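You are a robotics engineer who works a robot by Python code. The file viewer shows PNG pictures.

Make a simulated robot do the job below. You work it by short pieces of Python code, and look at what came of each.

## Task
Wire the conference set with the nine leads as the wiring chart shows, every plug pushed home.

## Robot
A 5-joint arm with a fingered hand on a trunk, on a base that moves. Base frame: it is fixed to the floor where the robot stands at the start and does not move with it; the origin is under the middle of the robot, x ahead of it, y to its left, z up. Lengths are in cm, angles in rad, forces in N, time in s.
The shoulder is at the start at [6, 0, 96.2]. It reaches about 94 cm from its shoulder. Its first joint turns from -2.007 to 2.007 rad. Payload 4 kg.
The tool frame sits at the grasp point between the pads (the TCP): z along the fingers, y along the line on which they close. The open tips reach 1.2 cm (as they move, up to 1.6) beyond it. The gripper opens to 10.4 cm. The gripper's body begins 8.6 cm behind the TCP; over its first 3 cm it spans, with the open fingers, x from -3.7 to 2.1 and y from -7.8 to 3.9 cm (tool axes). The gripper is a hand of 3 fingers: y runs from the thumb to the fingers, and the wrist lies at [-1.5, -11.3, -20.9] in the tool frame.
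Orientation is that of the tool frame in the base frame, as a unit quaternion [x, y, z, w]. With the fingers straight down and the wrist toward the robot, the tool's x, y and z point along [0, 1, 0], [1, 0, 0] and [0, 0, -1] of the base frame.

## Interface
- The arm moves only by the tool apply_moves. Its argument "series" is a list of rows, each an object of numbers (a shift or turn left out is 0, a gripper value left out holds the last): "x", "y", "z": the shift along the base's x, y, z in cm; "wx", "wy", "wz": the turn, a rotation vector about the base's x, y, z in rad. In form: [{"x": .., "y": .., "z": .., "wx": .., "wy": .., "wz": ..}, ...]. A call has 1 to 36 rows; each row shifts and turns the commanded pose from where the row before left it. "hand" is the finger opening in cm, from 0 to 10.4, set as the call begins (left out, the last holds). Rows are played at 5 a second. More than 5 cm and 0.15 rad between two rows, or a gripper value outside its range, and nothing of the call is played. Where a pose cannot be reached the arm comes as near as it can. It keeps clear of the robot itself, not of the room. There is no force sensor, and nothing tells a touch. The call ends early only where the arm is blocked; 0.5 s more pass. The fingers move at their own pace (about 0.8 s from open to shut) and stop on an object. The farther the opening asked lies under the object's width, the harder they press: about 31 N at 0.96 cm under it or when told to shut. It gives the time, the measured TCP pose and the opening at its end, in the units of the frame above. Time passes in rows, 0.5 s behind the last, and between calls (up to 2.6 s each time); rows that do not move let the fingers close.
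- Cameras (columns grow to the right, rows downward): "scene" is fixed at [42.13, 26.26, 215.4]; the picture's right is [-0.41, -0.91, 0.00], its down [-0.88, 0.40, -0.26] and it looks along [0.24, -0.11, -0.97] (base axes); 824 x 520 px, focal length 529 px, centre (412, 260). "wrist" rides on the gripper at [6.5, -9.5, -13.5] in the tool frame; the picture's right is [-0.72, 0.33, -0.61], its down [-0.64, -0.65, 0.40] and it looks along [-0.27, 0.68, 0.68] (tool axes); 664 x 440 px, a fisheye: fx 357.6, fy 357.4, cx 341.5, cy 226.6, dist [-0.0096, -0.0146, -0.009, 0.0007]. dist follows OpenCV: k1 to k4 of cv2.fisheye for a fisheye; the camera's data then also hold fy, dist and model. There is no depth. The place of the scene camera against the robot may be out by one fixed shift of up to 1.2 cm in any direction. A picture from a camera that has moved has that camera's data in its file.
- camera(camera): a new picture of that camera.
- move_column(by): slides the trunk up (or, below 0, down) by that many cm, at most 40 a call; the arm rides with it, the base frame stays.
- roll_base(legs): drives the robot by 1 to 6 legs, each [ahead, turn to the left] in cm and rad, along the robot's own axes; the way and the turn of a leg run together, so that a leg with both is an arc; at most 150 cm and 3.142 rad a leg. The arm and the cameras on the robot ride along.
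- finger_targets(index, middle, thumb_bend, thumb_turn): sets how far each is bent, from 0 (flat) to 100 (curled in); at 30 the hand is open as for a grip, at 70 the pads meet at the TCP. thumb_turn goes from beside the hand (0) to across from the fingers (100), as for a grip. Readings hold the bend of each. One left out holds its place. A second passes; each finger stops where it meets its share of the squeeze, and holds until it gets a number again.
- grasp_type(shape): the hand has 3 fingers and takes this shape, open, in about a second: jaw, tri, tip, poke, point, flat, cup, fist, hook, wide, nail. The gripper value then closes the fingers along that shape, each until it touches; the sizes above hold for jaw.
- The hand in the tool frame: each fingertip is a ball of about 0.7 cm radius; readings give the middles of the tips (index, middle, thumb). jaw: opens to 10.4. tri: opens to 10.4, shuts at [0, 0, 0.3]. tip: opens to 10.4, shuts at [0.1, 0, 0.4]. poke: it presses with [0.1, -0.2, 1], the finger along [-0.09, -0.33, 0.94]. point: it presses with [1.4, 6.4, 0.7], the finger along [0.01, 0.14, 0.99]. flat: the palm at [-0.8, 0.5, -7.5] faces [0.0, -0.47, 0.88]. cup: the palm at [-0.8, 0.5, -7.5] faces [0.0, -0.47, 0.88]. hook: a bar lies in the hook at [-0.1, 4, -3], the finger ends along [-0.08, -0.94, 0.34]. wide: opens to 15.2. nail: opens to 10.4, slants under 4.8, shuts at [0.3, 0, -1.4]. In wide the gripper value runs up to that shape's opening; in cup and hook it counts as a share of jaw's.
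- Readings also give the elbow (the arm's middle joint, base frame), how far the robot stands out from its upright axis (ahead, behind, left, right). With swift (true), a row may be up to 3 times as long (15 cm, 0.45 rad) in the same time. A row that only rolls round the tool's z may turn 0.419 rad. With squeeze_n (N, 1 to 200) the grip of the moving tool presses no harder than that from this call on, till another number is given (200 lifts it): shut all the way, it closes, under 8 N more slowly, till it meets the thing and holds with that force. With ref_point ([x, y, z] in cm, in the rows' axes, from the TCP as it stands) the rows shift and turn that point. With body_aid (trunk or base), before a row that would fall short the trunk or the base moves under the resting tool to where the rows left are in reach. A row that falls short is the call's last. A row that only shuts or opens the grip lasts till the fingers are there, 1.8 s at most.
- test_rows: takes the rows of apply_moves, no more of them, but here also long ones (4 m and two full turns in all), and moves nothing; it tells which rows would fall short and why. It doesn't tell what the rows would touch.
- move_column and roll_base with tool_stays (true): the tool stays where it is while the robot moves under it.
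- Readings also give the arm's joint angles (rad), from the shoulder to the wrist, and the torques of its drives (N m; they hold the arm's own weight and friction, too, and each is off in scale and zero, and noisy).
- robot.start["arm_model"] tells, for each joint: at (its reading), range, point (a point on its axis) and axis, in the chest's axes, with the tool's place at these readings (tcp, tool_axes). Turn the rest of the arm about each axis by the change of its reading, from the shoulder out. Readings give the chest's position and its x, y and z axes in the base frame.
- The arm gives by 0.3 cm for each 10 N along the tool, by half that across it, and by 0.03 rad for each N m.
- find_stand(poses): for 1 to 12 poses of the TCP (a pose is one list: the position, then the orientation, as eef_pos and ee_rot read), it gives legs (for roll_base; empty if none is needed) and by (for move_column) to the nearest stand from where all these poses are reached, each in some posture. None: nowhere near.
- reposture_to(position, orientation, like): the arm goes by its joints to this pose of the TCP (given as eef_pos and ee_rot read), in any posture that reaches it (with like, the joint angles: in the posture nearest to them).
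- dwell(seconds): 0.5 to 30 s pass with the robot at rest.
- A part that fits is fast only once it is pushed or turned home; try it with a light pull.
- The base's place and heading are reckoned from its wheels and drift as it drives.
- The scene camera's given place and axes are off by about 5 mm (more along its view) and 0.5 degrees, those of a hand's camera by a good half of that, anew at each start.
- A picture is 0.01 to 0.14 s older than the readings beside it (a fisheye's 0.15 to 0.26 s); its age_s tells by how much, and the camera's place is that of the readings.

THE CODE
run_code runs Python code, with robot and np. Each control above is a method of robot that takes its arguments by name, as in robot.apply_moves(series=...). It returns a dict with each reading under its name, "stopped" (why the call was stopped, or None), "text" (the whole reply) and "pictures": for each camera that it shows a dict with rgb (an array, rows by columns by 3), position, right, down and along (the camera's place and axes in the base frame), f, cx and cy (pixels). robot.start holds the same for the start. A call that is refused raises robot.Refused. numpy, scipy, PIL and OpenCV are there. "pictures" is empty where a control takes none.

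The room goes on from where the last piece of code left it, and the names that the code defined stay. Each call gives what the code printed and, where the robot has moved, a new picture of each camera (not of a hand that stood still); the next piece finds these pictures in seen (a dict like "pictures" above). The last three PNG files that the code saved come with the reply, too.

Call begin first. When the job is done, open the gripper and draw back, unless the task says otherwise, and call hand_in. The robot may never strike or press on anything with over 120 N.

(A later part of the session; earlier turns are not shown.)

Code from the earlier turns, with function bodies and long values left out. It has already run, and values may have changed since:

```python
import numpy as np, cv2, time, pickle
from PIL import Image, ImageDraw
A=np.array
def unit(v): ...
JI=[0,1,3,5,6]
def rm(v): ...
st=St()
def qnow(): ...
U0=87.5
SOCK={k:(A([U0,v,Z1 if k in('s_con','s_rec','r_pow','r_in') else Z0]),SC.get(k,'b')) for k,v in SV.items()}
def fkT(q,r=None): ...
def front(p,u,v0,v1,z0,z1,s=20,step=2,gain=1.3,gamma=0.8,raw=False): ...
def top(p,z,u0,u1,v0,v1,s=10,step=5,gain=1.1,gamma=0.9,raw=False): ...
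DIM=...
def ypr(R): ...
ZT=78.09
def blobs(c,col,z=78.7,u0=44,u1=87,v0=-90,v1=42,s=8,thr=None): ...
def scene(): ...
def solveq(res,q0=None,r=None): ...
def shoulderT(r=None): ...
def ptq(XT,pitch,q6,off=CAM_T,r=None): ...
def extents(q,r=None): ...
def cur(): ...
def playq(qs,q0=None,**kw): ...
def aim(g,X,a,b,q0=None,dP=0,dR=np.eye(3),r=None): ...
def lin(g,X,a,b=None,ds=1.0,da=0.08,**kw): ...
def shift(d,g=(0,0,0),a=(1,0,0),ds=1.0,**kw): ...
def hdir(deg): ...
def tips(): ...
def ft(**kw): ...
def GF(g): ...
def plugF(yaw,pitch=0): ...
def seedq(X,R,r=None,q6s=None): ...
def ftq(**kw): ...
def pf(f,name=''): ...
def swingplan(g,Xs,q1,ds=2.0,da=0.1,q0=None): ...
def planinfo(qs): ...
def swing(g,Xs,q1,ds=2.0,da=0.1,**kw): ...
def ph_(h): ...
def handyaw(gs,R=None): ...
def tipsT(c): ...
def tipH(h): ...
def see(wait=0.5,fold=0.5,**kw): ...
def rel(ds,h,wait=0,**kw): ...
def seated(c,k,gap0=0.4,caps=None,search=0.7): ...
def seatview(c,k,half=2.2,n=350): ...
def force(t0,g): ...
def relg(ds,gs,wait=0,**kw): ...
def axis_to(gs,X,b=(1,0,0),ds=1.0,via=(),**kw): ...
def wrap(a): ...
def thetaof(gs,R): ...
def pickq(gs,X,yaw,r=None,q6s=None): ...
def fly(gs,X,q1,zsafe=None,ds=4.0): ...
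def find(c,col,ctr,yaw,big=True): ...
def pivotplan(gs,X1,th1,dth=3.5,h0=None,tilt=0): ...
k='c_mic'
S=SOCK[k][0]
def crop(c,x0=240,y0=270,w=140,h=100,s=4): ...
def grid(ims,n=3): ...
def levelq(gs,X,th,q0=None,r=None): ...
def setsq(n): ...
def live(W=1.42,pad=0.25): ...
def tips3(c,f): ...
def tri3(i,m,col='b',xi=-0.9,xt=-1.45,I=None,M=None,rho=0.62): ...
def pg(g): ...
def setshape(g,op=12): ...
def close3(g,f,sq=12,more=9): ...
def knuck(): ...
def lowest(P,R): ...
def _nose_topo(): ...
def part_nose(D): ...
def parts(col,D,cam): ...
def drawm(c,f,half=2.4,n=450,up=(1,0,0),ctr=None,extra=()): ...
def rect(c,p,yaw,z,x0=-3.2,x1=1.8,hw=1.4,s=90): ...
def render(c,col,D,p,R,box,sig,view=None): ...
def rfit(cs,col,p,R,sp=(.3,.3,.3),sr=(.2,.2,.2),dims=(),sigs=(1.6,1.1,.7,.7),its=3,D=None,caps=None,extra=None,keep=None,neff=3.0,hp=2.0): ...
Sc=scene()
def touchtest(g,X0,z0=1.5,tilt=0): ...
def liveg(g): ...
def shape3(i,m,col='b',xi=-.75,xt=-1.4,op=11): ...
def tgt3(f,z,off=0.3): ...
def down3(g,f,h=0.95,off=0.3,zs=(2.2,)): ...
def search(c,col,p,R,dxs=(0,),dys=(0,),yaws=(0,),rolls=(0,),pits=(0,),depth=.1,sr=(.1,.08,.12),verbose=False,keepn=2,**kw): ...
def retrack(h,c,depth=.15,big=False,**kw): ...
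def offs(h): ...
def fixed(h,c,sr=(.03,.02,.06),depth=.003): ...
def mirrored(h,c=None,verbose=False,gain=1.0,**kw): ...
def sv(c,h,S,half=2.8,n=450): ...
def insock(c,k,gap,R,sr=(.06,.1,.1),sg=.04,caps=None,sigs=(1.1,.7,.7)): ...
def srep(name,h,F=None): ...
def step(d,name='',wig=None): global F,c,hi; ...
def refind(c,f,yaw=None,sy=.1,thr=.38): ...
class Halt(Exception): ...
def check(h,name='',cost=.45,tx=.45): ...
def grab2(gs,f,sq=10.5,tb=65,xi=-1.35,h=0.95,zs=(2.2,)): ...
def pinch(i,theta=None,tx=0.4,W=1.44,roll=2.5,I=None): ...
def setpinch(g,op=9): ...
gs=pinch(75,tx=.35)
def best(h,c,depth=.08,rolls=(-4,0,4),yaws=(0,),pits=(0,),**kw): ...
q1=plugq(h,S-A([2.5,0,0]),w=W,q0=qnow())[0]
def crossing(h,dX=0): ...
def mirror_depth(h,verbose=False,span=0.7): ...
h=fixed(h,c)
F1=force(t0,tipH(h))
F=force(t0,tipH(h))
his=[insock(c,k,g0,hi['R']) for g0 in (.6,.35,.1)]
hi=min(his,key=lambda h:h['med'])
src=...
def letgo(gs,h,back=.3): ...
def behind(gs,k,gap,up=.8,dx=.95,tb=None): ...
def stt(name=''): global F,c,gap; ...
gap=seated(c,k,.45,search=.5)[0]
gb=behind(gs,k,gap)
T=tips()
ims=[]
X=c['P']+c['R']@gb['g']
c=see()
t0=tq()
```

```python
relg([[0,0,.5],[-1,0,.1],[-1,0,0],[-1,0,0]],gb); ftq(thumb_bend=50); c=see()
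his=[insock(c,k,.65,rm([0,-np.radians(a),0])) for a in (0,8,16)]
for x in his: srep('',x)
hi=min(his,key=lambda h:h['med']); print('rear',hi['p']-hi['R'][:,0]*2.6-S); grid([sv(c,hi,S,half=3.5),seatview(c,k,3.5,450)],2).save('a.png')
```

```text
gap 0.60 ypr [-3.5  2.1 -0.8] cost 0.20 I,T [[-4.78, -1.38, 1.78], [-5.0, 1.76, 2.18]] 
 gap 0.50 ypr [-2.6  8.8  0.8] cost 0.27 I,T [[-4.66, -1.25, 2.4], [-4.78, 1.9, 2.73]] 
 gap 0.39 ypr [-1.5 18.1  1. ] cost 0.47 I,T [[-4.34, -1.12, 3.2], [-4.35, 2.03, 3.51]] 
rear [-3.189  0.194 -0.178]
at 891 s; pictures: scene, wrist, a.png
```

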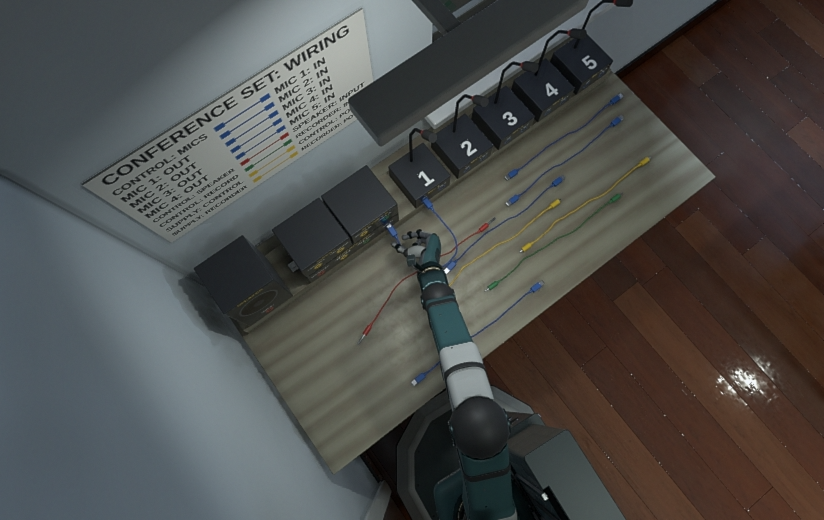

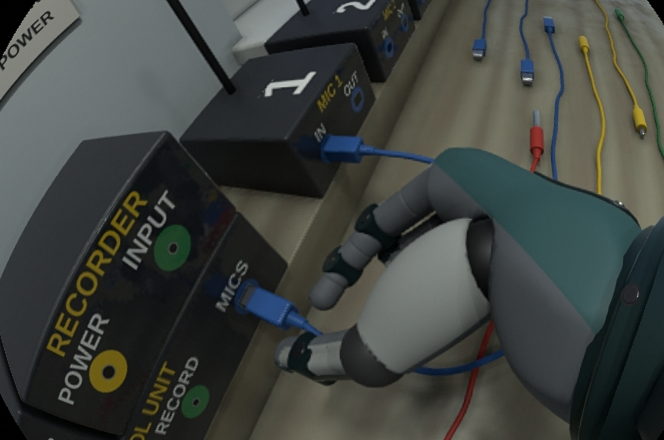

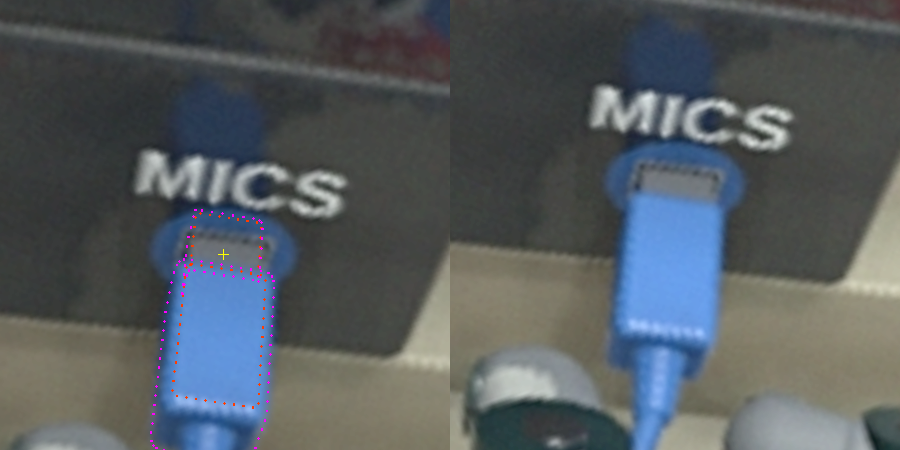

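```python
ft(thumb_bend=56); T=tips(); gb=dict(gs); gb['g']=(T[0]+T[2])/2; print(np.linalg.norm(T[0]-T[2]))
rear=hi['p']-hi['R'][:,0]*2.6; gap=.6; ims=[]
axis_to(gb,rear+A([-1.15,.05,1.3]),ds=.6); c=see(); t0=tq(); stt('above')
X=c['P']+c['R']@gb['g']; d=rear+A([-1.1,0.05,.2])-X; relg([[d[0],d[1],d[2]/3],[0,0,d[2]/3],[0,0,d[2]/3]],gb); stt('down')
ft(thumb_bend=59); stt('closed'); grid(ims,3).save('a.png')
```

```text
{'thumb_bend': 56} -> [75.0, 100.0, 56.0, 99.0] [[0.57, -0.4, -0.4], [-0.97, -0.67, -5.67], [0.46, -2.65, 0.27]]
2.350212756326542
above gap 0.71 F [ 1.1 -0.4 -0.6] tips-S [[-4.43, -0.92, 1.06], [-4.33, 1.42, 1.27]]
down gap 0.72 F [0.1 0.  0.2] tips-S [[-4.3, -0.92, -0.11], [-4.2, 1.42, 0.1]]
{'thumb_bend': 59} -> [75.0, 100.0, 61.0, 100.0] [[0.57, -0.4, -0.4], [-0.97, -0.67, -5.67], [0.18, -2.29, 0.38]]
closed gap 0.72 F [-0.3  0.   0.2] tips-S [[-4.31, -0.93, -0.12], [-4.03, 1.12, -0.19]]
at 897 s; pictures: scene, wrist, a.png
```

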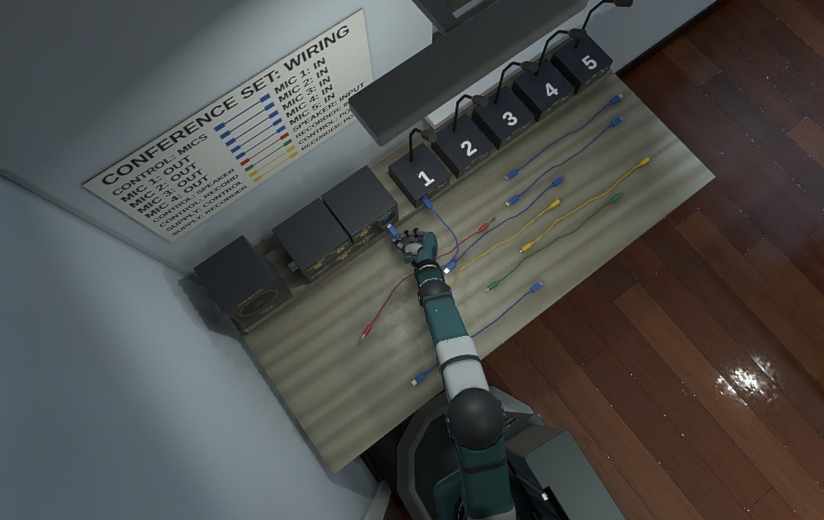

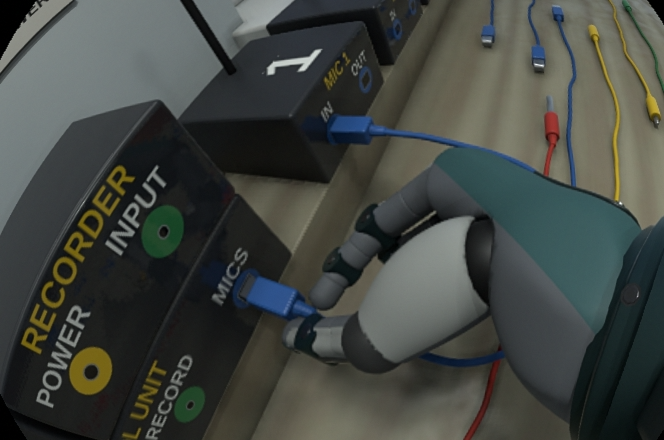

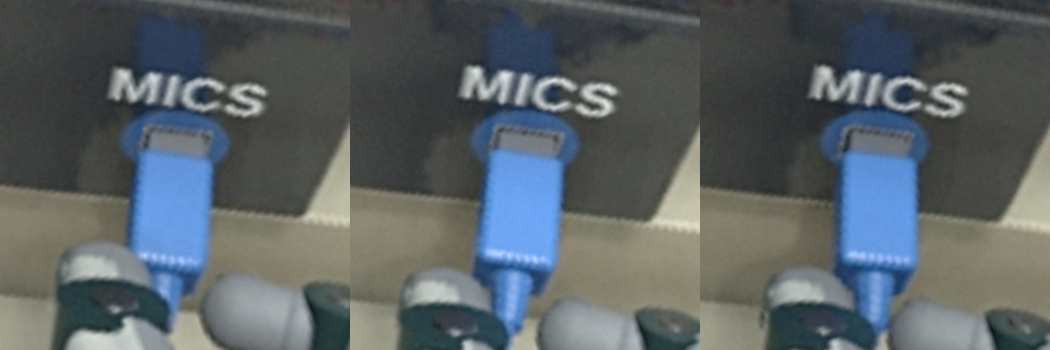

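```python
ims=[]; relg([[0.15,-.06,0.2]],gb); stt('up')
for j in range(8):
    relg([[0.25,-np.clip((F[1]-.15*F[0])*.02,-.06,.06),np.clip(-F[2]*.04,-.05,.12)]],gb); stt(j)
    if F[0]>18 or F[2]<-6 or (gap<0.06 and F[0]>13): break
grid(ims[-4:],4).save('a.png')
```

```text
up gap 0.71 F [-0.1 -0.   0.1] tips-S [[-4.15, -1.05, 0.08], [-4.09, 1.09, 0.1]]
0 gap 0.72 F [ 6.2 -0.1 -0.9] tips-S [[-4.1, -0.93, -0.03], [-3.83, 1.28, 0.08]]
1 gap 0.51 F [ 9.9  0.2 -1.2] tips-S [[-3.85, -1.14, -0.1], [-3.73, 0.74, 0.05]]
2 gap 0.47 F [10.   1.8 -0.8] tips-S [[-3.69, -1.01, 0.17], [-3.51, 1.23, 0.28]]
3 gap 0.27 F [ 8.1  1.8 -0.6] tips-S [[-3.72, -0.73, 0.43], [-3.33, 1.37, 0.47]]
4 gap 0.05 F [ 9.1  4.3 -0.4] tips-S [[-3.41, -0.72, 0.47], [-3.13, 1.3, 0.38]]
5 gap 0.05 F [16.4 -1.4 -2.4] tips-S [[-3.47, -0.92, 0.45], [-3.16, 0.97, 0.29]]
at 907 s; pictures: scene, wrist, a.png
```

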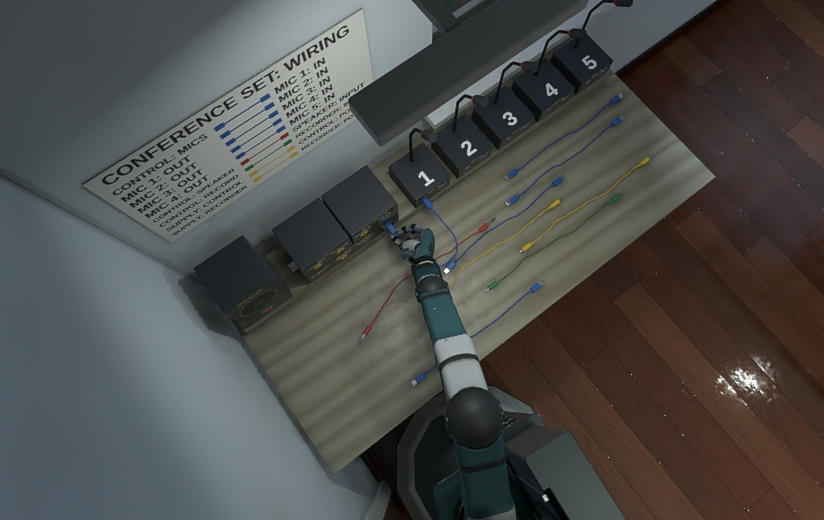

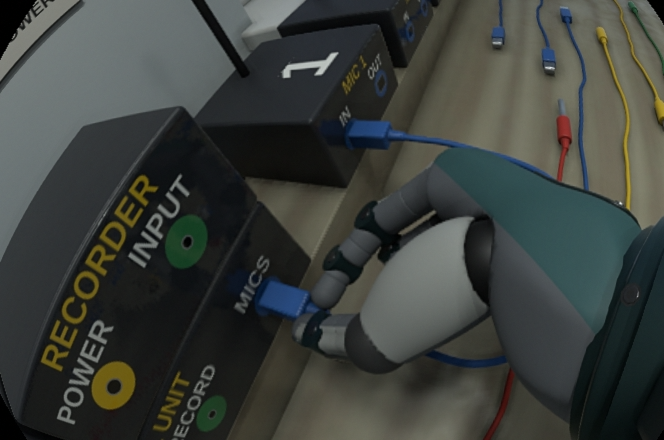

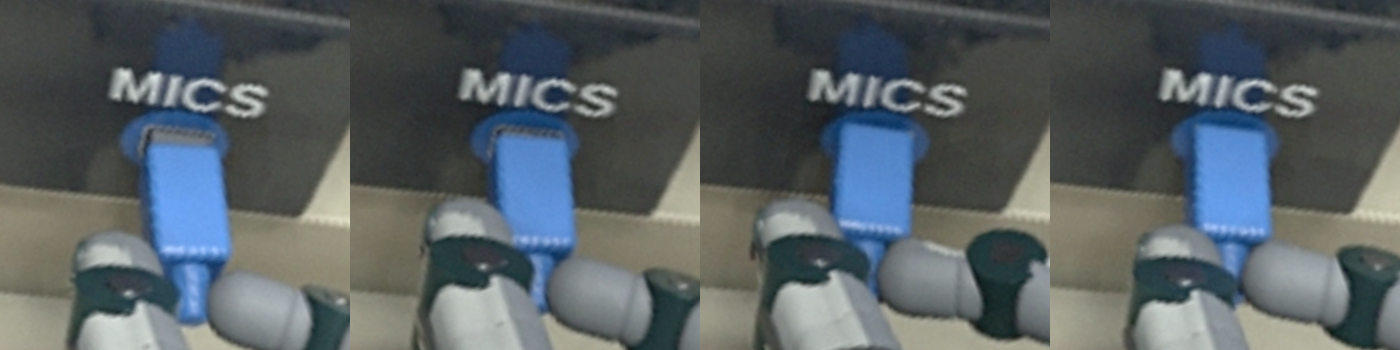

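```python
relg([[0.15,0,0]],gb); stt('last'); relg([[-0.4,0,-.05],[-0.3,0,0]],gb); ftq(thumb_bend=48); relg([[0,-.2,0],[-.5,0,1],[-1,0,1.5],[-1,0,1.5]],gb); c=see()
print(seated(c,'c_mic',0.0,search=.4),seated(c,'m1i',0.0,search=.4)); hi=insock(c,k,0.02,np.eye(3)); srep('',hi)
grid([seatview(c,'c_mic',2.5,450),seatview(c,'m1i',2.5,450)],2).save('a.png')
DONE=['m1i','c_mic']
q1=ptq(A([62,-5,112]),2.3,1.75)[0]; print(q1); P,R=cur(); shift([-6,0,6],g=gb['g'],a=gb['d'],ds=2); Sc=scene(); top(Sc,ZT+.5,44,100,-88,46,s=9).save('top.png')
```

```text
last gap 0.05 F [19.2  1.  -2.5] tips-S [[-3.42, -0.8, 0.4], [-3.16, 0.97, 0.29]]
(0.06961262143086606, np.float64(20.94423007450702)) (-0.26168280213850387, np.float64(17.46219844803462))
 gap -0.09 ypr [ 1.2  1.7 -1.1] cost 0.16 I,T [[-5.65, -1.13, 4.33], [-5.5, 2.33, 4.83]] 
[1.935 0.136 0.    2.104 0.    0.061 1.818]
Traceback (most recent call last):
  File "code157", line 5, in <module>
    q1=ptq(A([62,-5,112]),2.3,1.75)[0]; print(q1); P,R=cur(); shift([-6,0,6],g=gb['g'],a=gb['d'],ds=2); Sc=scene(); top(Sc,ZT+.5,44,100,-88,46,s=9).save('top.png')
                                                              ~~~~~^^^^^^^^^^^^^^^^^^^^^^^^^^^^^^^^^^^
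RuntimeError: unreachable step 5/5 err 0.14 q [ 1.935  0.274  0.     2.001  0.    -0.096  1.375]
at 912 s; pictures: scene, wrist, a.png
```

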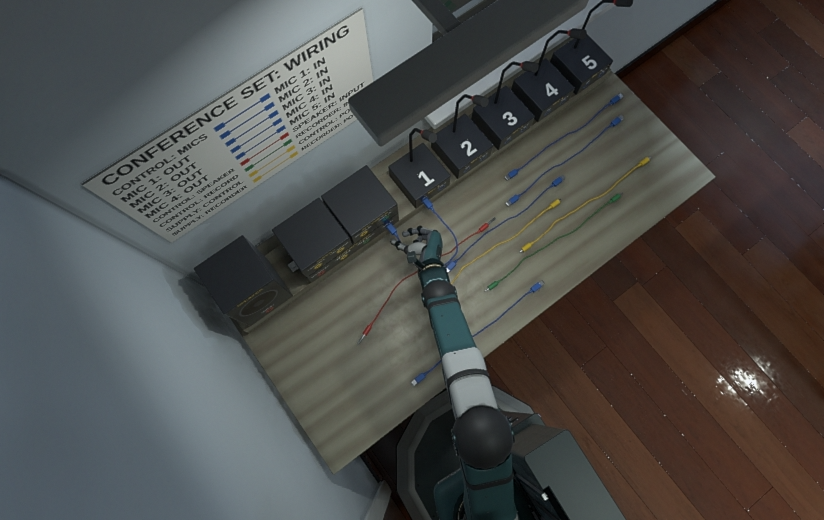

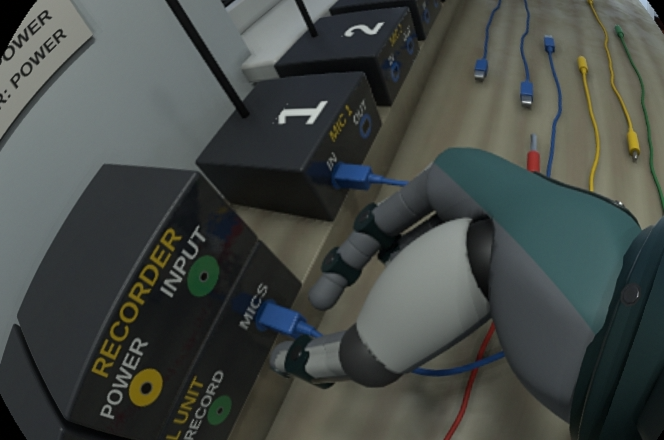

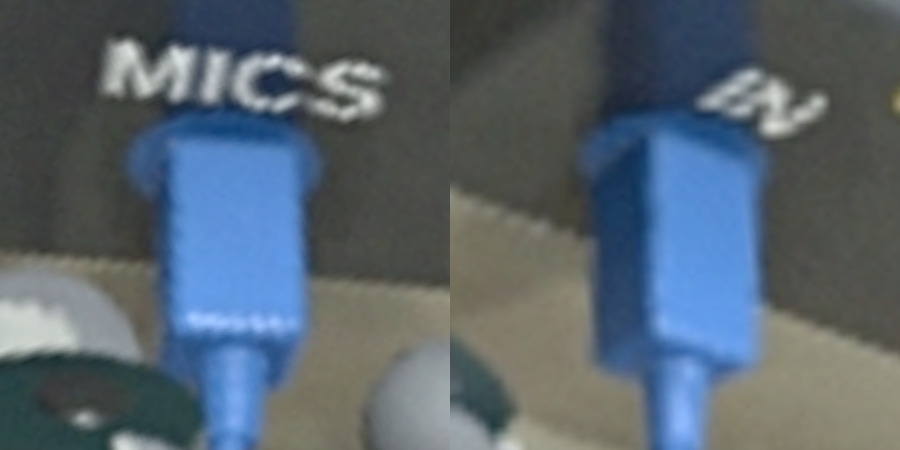

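```python
src='''
def handq(gs,X,hy,r=None,thmax=None,q6s=None):
    """level pinch across a plug of heading hy, the lean clamped"""
    d=A(X)[:2]-shoulderT(r)[:2]; az=np.degrees(np.arctan2(d[1],d[0]))-3; psi=wrap(hy-az); thmax=thmax or gs['theta']; t=np.tan(np.radians(gs['side']))
    if psi<0 and psi>-172:
        q,e,th=pickq(gs,X,hy,r,q6s); return q,e,th,hy
    psi=np.clip(psi%360 if psi>-90 else 175,5,175); th=np.degrees(np.arcsin(np.clip(t/np.tan(np.radians(psi)),-np.sin(np.radians(45)),np.sin(np.radians(thmax)))))
    q,e=levelq(gs,X,th,r=r); q2,e2=aim(gs['g'],X,gs['y'],hdir(hy-90),q,r=r); th2=thetaof(gs,fkT(q2,r)[1])
    if e2<.02 and -45<=th2<=thmax: return q2,e2,th2,hy
    q,e=levelq(gs,X,thmax if th>0 else -45,r=r); y=fkT(q,r)[1]@gs['y']; return q,e,thetaof(gs,fkT(q,r)[1]),np.degrees(np.arctan2(y[1],y[0]))+90
def levelq(gs,X,th,q0=None,r=None):
    if q0 is None:
        d=A(X)[:2]-shoulderT(r)[:2]; yaw=np.degrees(np.arctan2(d[1],d[0])+np.arctan2(np.tan(np.radians(gs['side'])),np.sin(np.radians(th))))
        q0=seedq(A(X,float),plugF(yaw,th-gs['theta'])@GF(gs).T,r)
    return solveq(lambda x,P,Q:np.r_[P+Q@gs['g']-X,20*(Q@gs['y'])[2],.35*(thetaof(gs,Q)-th)],q0,r)
def tfind(c,col,ctr,yaw):
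    f=find(c,col,ctr,yaw); return refind(c,f)
def over(gs,col,ctr,yaw,rev=False,hh=4.5,zsafe=None,side=1.0):
    """hover beside and above a plug, and fit it"""
    hy=yaw+180*rev; X=np.r_[A(ctr,float)[:2],ZT+hh]+hdir(hy-90)*side; q1,e,th,y2=handq(gs,X,hy); print('over: q',q1[JI],'lean %.1f mismatch %.1f'%(th,wrap(y2-hy)))
    if e>0.05: raise Halt('no pick pose')
    fly(gs,X,q1,zsafe); c=see(); f=tfind(c,col,ctr,yaw); pf(f); return f
def grab(gs,f,rev=False,sq=11,tb=None,xi=-1.3,h=0.95,zs=(2.3,),fit=True):
    """come down round a plug and close the pinch"""
    col=f['col']; w=DIM[col].get('wb',.61)
    for z in list(zs)+[h]:
        hy=f['yaw']+180*rev; X=f['p']+f['R'][:,0]*xi+hdir(hy-90)*0.3; X[2]=ZT+z; q1,e,th,y2=handq(gs,X,hy)
        if e>.05 or np.abs(q1-qnow()).max()>.6: raise Halt('grab pose %s'%q1)
        t0=tq(); swing(gs['g'],[X],q1,ds=1 if z>h else .4); c=see(); f=refind(c,f,sy=.05)
    F=force(t0,gs['g']); T=A(tips3(c,f)); print('down: yaw %.1f mismatch %.1f lean %.1f'%(f['yaw'],wrap(y2-hy),th),'I,T',T[[0,2]].tolist(),'F',np.round(F,1),'cost %.2f'%f['med'])
    if f['med']>.6 or T[0,2]>.52: drawm(c,f).save('halt.png'); raise Halt('down')
    s=1 if rev else -1; d=f['R'][:,1]*(s*(w+.64)-T[0,1])+f['R'][:,0]*np.clip(xi-T[0,0],-.5,.5); d[2]=0
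    shift(d,g=gs['g'],a=gs['y'],ds=.3); ftq(thumb_bend=gs['tb']-3); setsq(sq); ftq(thumb_bend=tb or gs['tb']+12); c=see(0.6)
    h=search(c,col,f['p'],f['R'],yaws=(0,wrap(y2-hy)) if abs(wrap(y2-hy))>3 else (0,),depth=.04,sr=(.04,.04,.12)); h['tx']=gs['tx']; h['rev']=rev; ph_(h); return h
def up(gs,h,dz=2.0):
    shift([0,0,dz],g=gs['g'],a=gs['y'],ds=.5); c=see(); g=retrack(h,c,depth=.06); g['tx']=gs['tx']; g['rev']=h.get('rev',False); ph_(g); return g
def table(u0=44,u1=100,v0=-88,v1=46,s=9,name='top.png'):
    global Sc
    Sc=scene(); top(Sc,ZT+.5,u0,u1,v0,v1,s=s).save(name)
'''
open('lib52.py','w').write(src); exec(src)
shift([-3,4,5],g=gb['g'],a=gb['d'],ds=2); gr=pinch(75,tx=.35,W=1.22); print({k_:np.round(gr[k_],1) for k_ in('theta','side','off','tb')}); setpinch(gr,op=10)
f=over(gr,'r',(70,15.5),116,zsafe=ZT+12); c=f['c']; drawm(c,f,half=3.6).save('a.png'); table(50,95,-40,46,12)
```

```text
{'theta': np.float64(51.3), 'side': np.float64(22.7), 'off': np.float64(28.2), 'tb': np.float64(55.8)}
over: q [ 1.519  0.424  1.866  0.394 -0.51 ] lean -13.5 mismatch 0.0
 front [69.467 17.291 78.695] ypr [110.6  -0.1  -0. ] n 2160 cost 0.43 sd [0.003 0.005 0.002] [0.  0.2 0.1]
at 923 s; pictures: scene, wrist, a.png, top.png
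```

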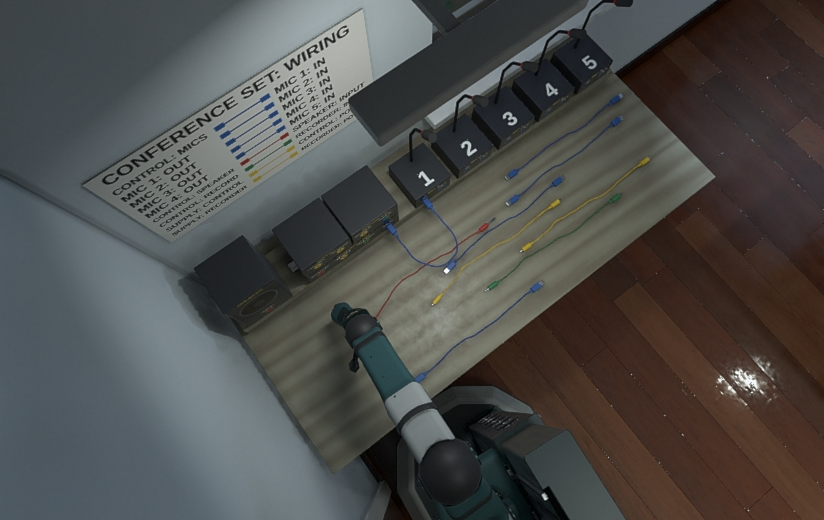

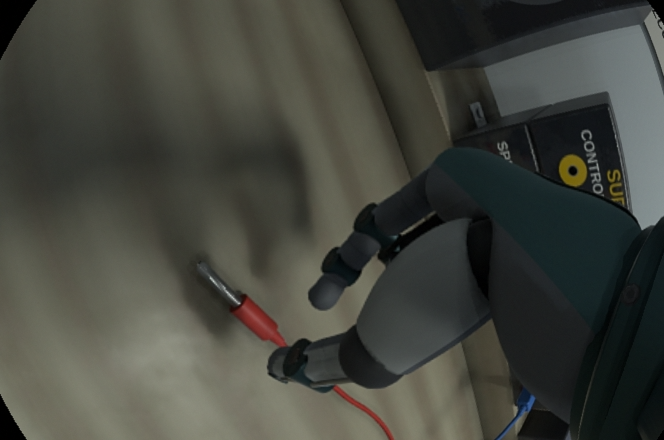

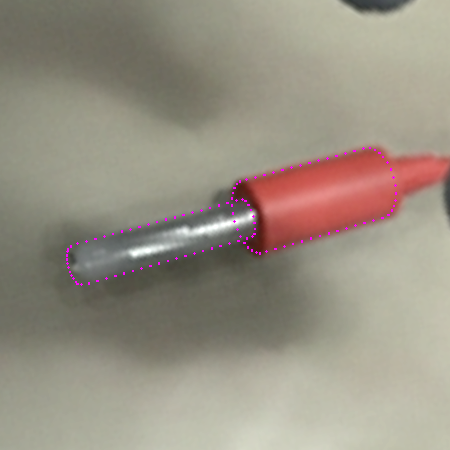

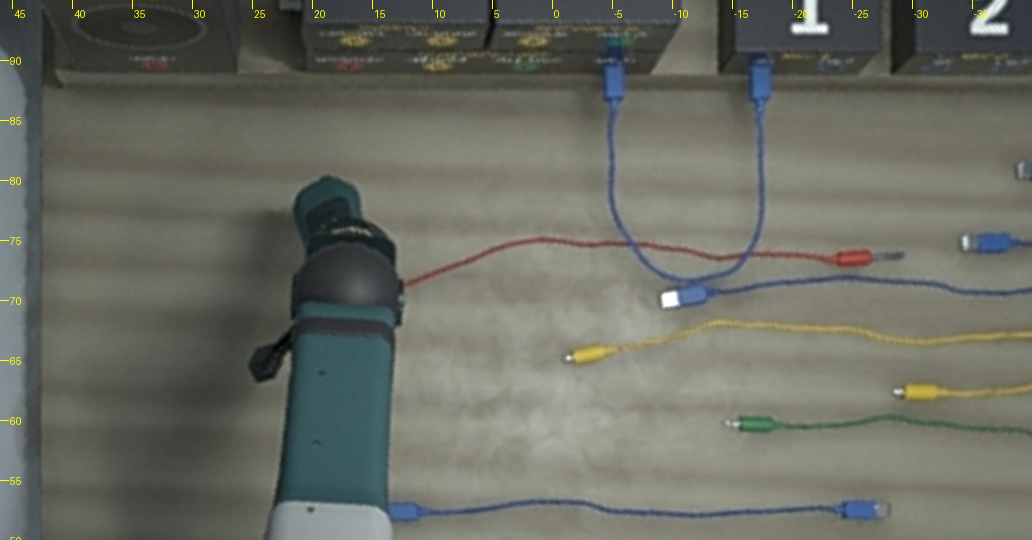

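```python
h=grab(gr,f,sq=9); ims=[drawm(h['c'],h,half=3.6)]; print(st.r['fingertips'],st.r['bend']); h=up(gr,h); c=h['c']; print(st.r['fingertips']); ims+=[drawm(c,h,half=3.6)]; grid(ims,2).save('a.png')
```

```text
down: yaw 111.1 mismatch 0.0 lean -10.9 I,T [[-1.24, -1.52, 0.47], [-1.17, 2.18, 0.68]] F [-0.4  0.   0.4] cost 0.39
  held: tip [ 4.624 -2.035 -0.404] axis [ 0.959 -0.226 -0.174] theta -17.1 side 20.7 ypr [118.3   3.3  -0.2] cost 0.52 I,M,T [[-1.37, -0.94, 0.35], [-1.78, -1.75, 5.93], [-1.44, 1.23, 0.09]]
[[0.54, -0.24, -0.24], [-0.97, -0.67, -5.67], [0.15, -2.22, 0.61]] [74.0, 100.0, 68.0, 100.0]
  held: tip [ 4.765 -1.66  -0.32 ] axis [ 0.98  -0.146 -0.138] theta -12.3 side 21.8 ypr [114.3  -0.1   0.1] cost 0.50 I,M,T [[-1.49, -1.03, 0.42], [-2.05, -1.73, 5.85], [-1.5, 1.22, 0.06]]
[[0.42, -0.12, -0.37], [-0.97, -0.67, -5.67], [0.24, -2.19, 0.55]]
at 931 s; pictures: scene, wrist, a.png
```

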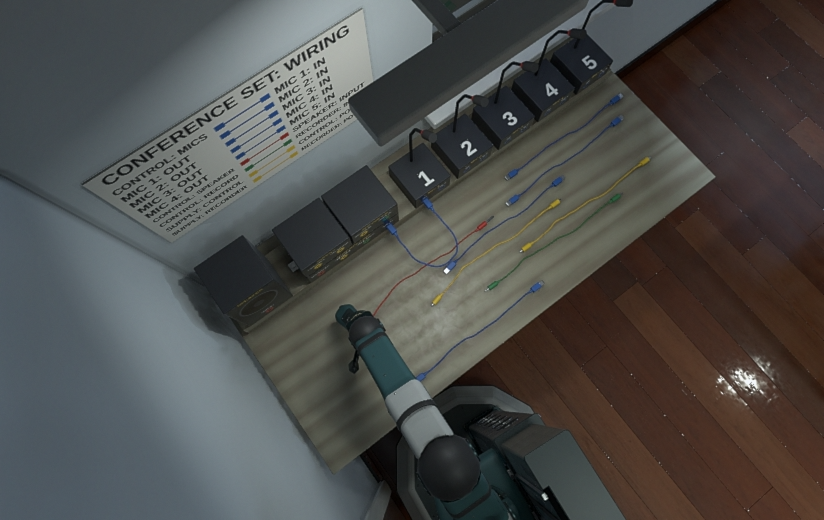

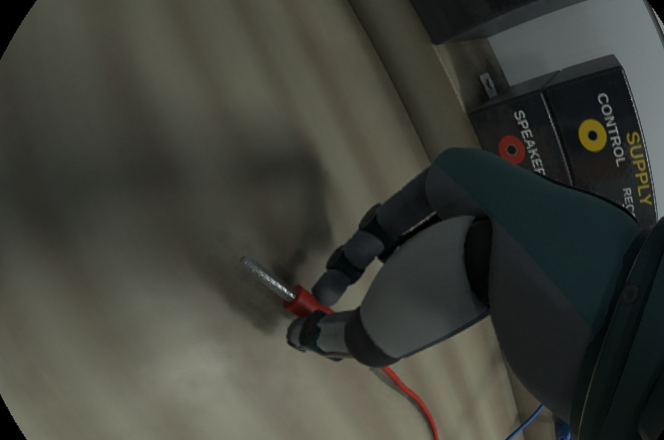

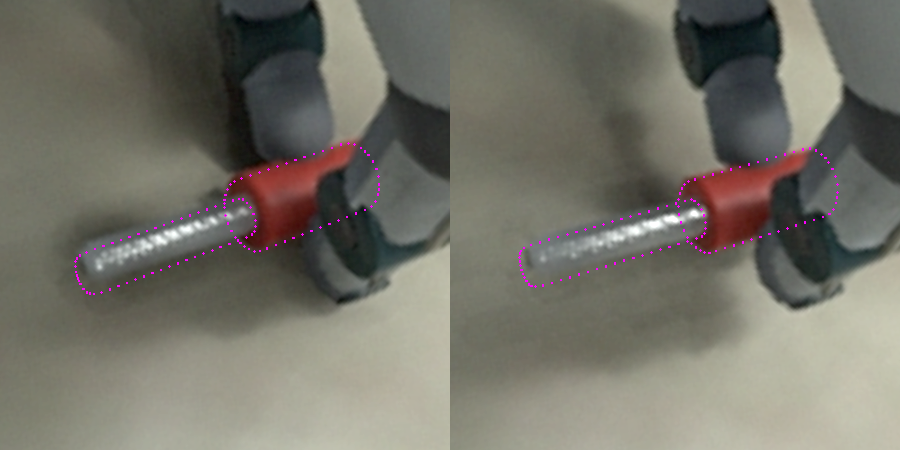

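```python
def go(gs,Xs,hy,ds=2.0):
    q1,e,th,y2=handq(gs,A(Xs[-1],float),hy); qs=swingplan(gs['g'],[A(x,float) for x in Xs],q1,ds=ds); E=A([extents(x) for x in qs])
    if e>.05 or E[:,2].max()>42.5: raise Halt('go %s %s'%(e,planinfo(qs)))
    playq(qs)
go(gr,[(64,29,ZT+3.5)],112,ds=1.2); c=see(); ims=[crop(c,200,220,200,150,2)]; table(50,95,-30,46,9,'t1.png')
go(gr,[(63,29,ZT+18)],108,ds=1.2); c=see(); ims+=[crop(c,200,220,200,150,2)]; print(st.r['fingertips']); table(50,95,-30,46,9,'t2.png')
grid([Image.open('t1.png'),Image.open('t2.png')],2).save('b.png'); grid(ims,2).save('a.png')
```

```text
[[0.42, -0.12, -0.37], [-0.97, -0.67, -5.67], [0.31, -2.21, 0.54]]
at 938 s; pictures: scene, wrist, t2.png, b.png, a.png
```

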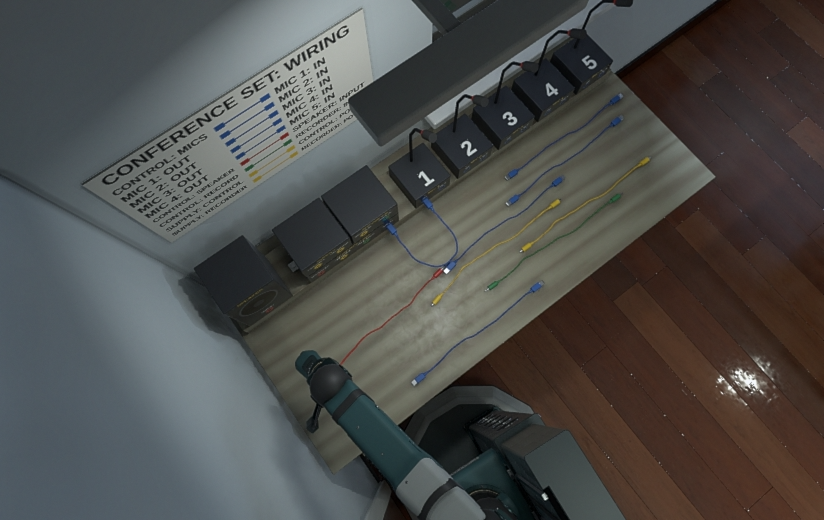

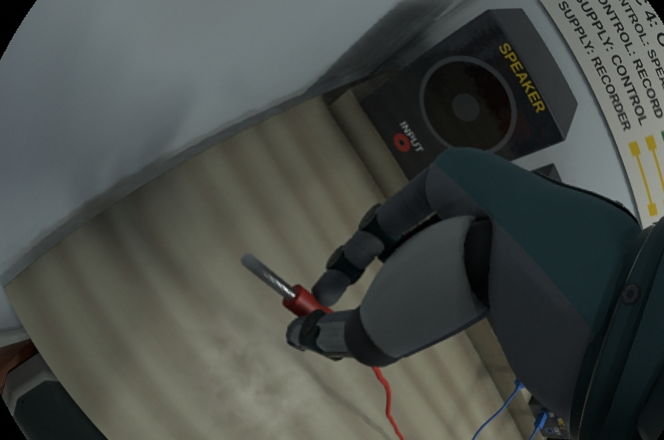

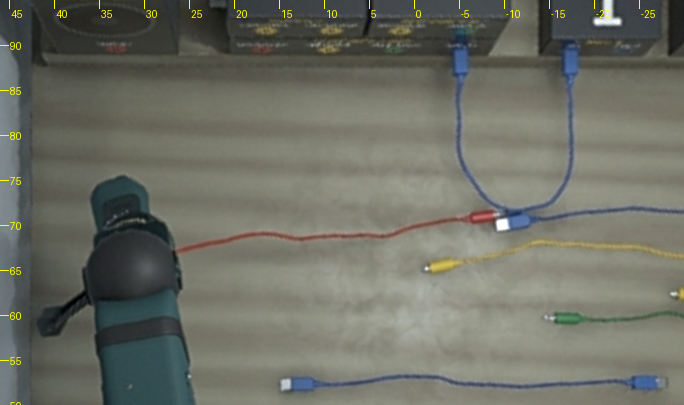

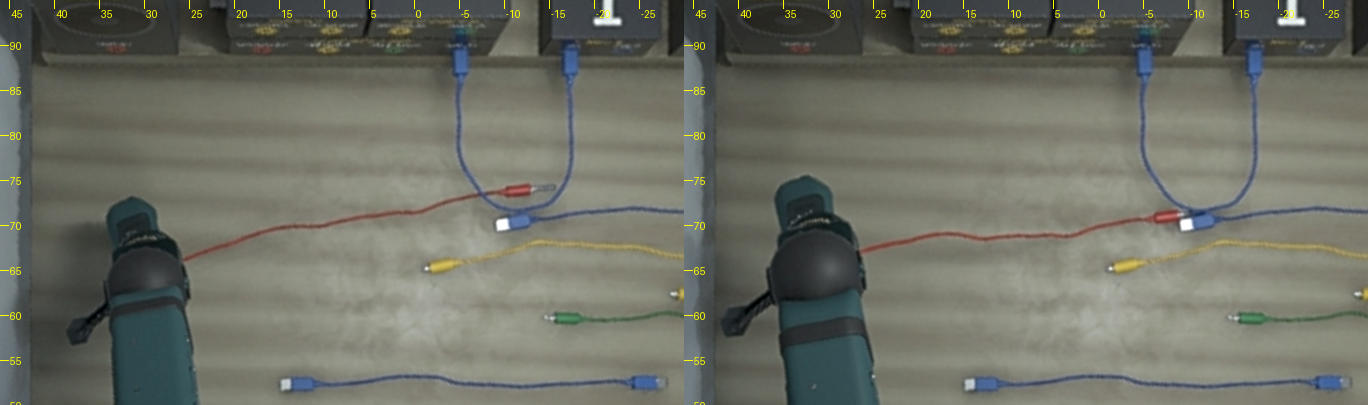

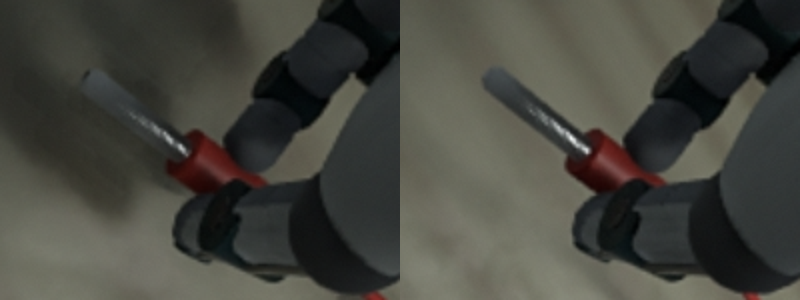

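```python
go(gr,[(61,29,ZT+33)],108,ds=1.2); c=see(); ims=[crop(c,200,220,200,150,2)]; Sc=scene(); t1=top(Sc,ZT+.5,50,95,-30,46,s=9)
print(blobs(Sc,'r',u0=50,u1=82,v0=-20,v1=20))
grid([t1,ims[0]],2).save('a.png')
```

```text
[(array([67.494,  5.847]), np.float64(102.44500818239548), 1.484375), (array([65.537, -3.15 ]), np.float64(101.19771746490815), 0.875)]
at 942 s; pictures: scene, wrist, a.png
```

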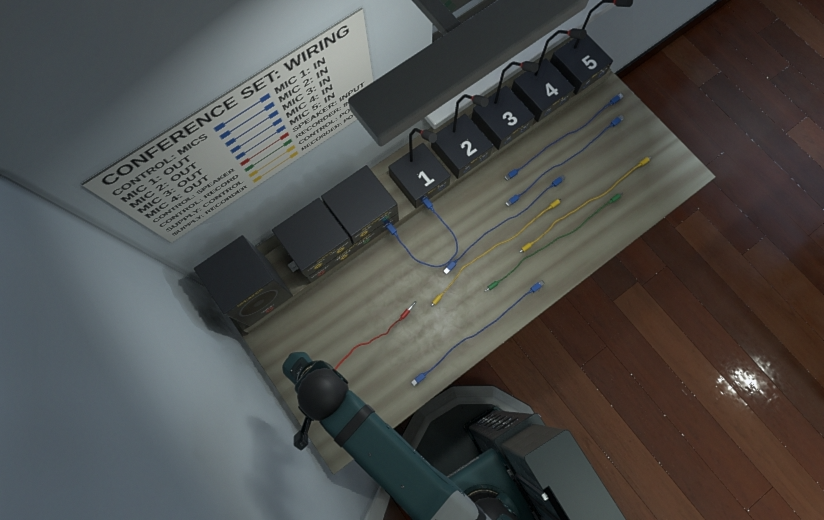

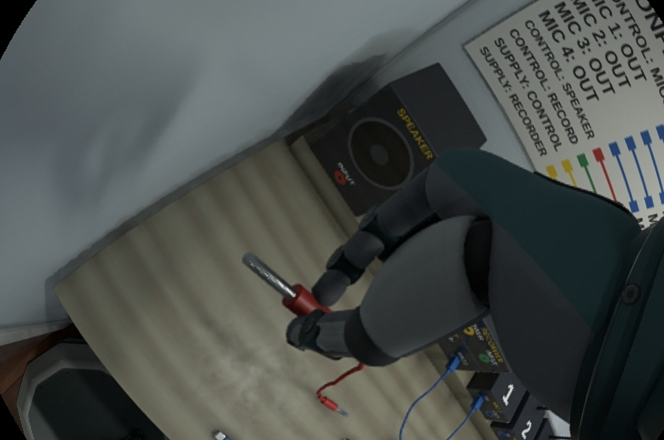

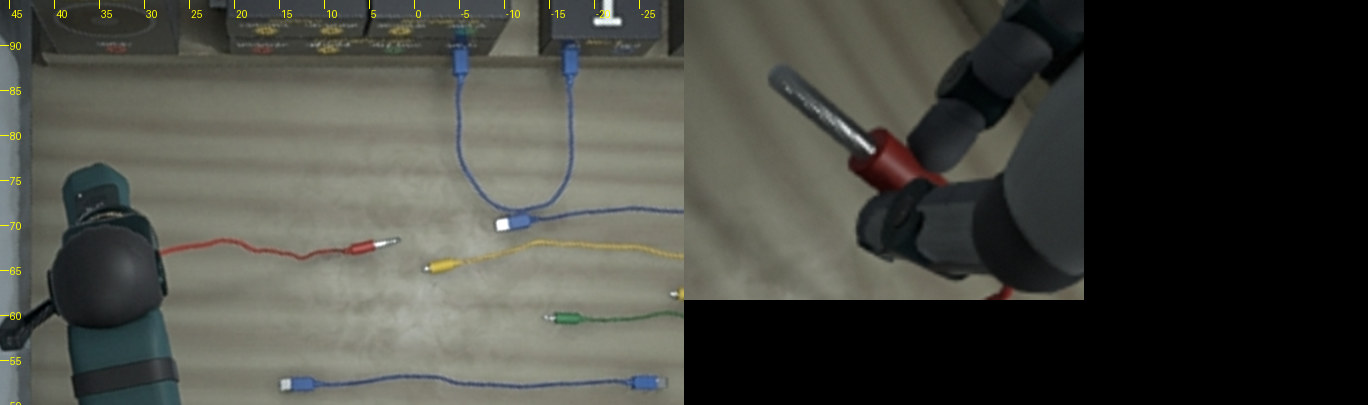

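```python
src='''
def setdown(gs,h,z=0.97):
    P,R=cur(); shift([0,0,ZT+z+.7-(P+R@gs['g'])[2]],g=gs['g'],a=gs['y'],ds=.6); c=see(); t0=tq()
    shift([0,0,ZT+z-(c['P']+c['R']@gs['g'])[2]],g=gs['g'],a=gs['y'],ds=.35); return force(t0,gs['g'])
def release(gs,dz=1.4,hy=None):
    setsq(200); ftq(thumb_bend=gs['tb']-10); P,R=cur(); y=R@gs['y']; y[2]=0
    shift(unit(y)*.3,g=gs['g'],a=gs['y']); shift(A([0,0,dz])+unit(y)*.3,g=gs['g'],a=gs['y'],ds=.7); ftq(index=gs['i'],thumb_turn=gs['turn'])
def turnon(gs,h,X,th=None,z=1.0):
    """with the plug resting on the table, lean the hand while it goes to X; let go; fit the plug"""
    playq(pivotplan(gs,A([X[0],X[1],ZT+z]),gs['theta']-1 if th is None else th)); c=see(); G=c['P']+c['R']@gs['g']; y=c['R']@gs['y']; yw=np.degrees(np.arctan2(y[1],y[0]))+90+180*h.get('rev',False)
    release(gs); c=see(); return tfind(c,h['col'],G,yw)
'''
open('lib53.py','w').write(src); exec(src)
go(gr,[(66,31,ZT+22),(72,31,ZT+11),(75,30,ZT+3)],95,ds=1.5); print(setdown(gr,h)); Sc=scene(); t1=top(Sc,ZT+.5,50,95,-10,46,s=10)
f=turnon(gr,h,(78,29.5)); pf(f); c=f['c']; print(handyaw(gr)); Sc=scene(); t2=top(Sc,ZT+.5,50,95,-10,46,s=10)
grid([t1,t2,drawm(c,f,half=3.6)],3).save('a.png')
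```

```text
[ 0.608 -2.06  -4.284]
 front [78.915 31.797 78.695] ypr [69.1 -0.  -0. ] n 1680 cost 0.21 sd [0.004 0.006 0.002] [0.  0.2 0.2]
33.47306661778513
at 958 s; pictures: scene, wrist, a.png
```

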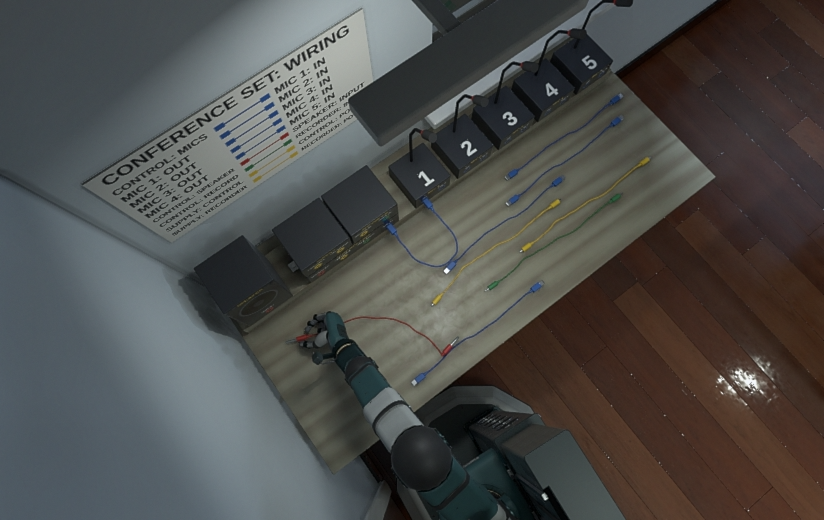

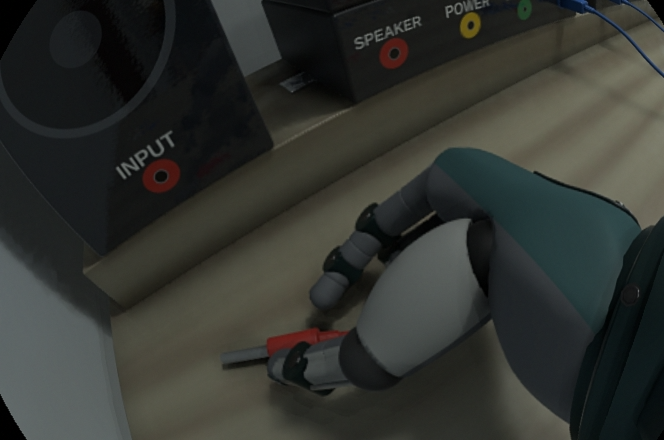

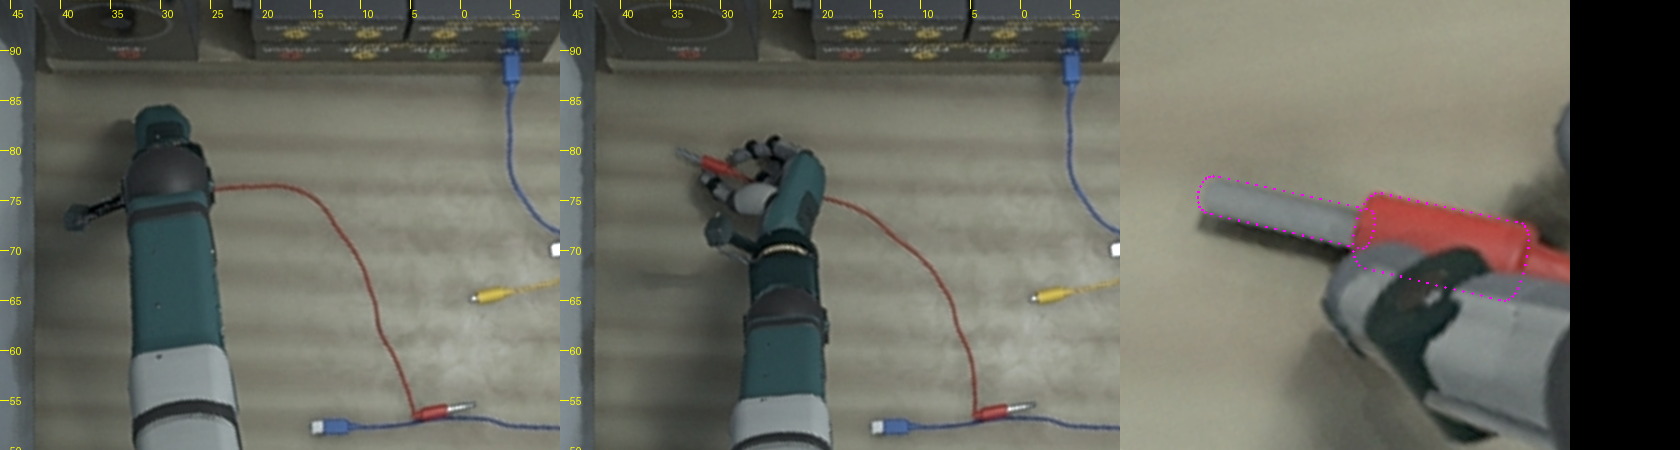

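```python
cs=[f['c']]
for dv,th in ((1.2,50),(0.5,30)):
    X=np.r_[f['ctr'][:2],ZT+2.6]+hdir(f['yaw']-90)*dv-hdir(f['yaw'])*.6; q1,e=levelq(gr,X,th,q0=qnow()); swing(gr['g'],[X],q1); cs.append(see())
ff=rfit(cs,'r',f['p'],f['R'],sp=(.3,.3,.0005),sr=(.0005,.0005,.1),dims=('Lb','rb','Lt','rp','rt','rr'),D=dict(DIM['r'],rt=.2,rr=.08),sigs=(1.1,.7,.7,.7)); pf(ff); print({k_:round(float(v),3) for k_,v in ff['D'].items()},ff['sd'][6:])
for cc in cs:
    a=rfit([cc],'r',ff['p'],ff['R'],sp=(.3,.3,.002),sr=(.15,.15,.1),sigs=(.7,.7,.7),D=ff['D']); print(np.round(a['p'],2),np.round(ypr(a['R']),1),'%.2f'%a['med'])
grid([drawm(cc,ff,half=3.4) for cc in cs],3).save('a.png'); front(cs[1],U0,29,35.5,83,89,s=90,step=1).save('b.png')
```

```text
front [78.903 31.791 78.695] ypr [69.1 -0.  -0. ] n 4203 cost 0.20 sd [0.005 0.006 0.   ] [0.  0.  0.1]
{'Lb': 2.623, 'rb': 0.62, 'Lt': 3.012, 'rp': 0.305, 'rt': 0.207, 'rr': 0.061} [0.017 0.005 0.047 0.004 0.051 0.011]
[78.89 31.79 78.69] [68.4 -1.4 -0. ] 0.21
[78.89 31.92 78.69] [64.3 -7.8 -0.3] 0.31
[78.92 31.79 78.7 ] [69.6  0.8 -0. ] 0.16
at 961 s; pictures: scene, wrist, a.png, b.png
```

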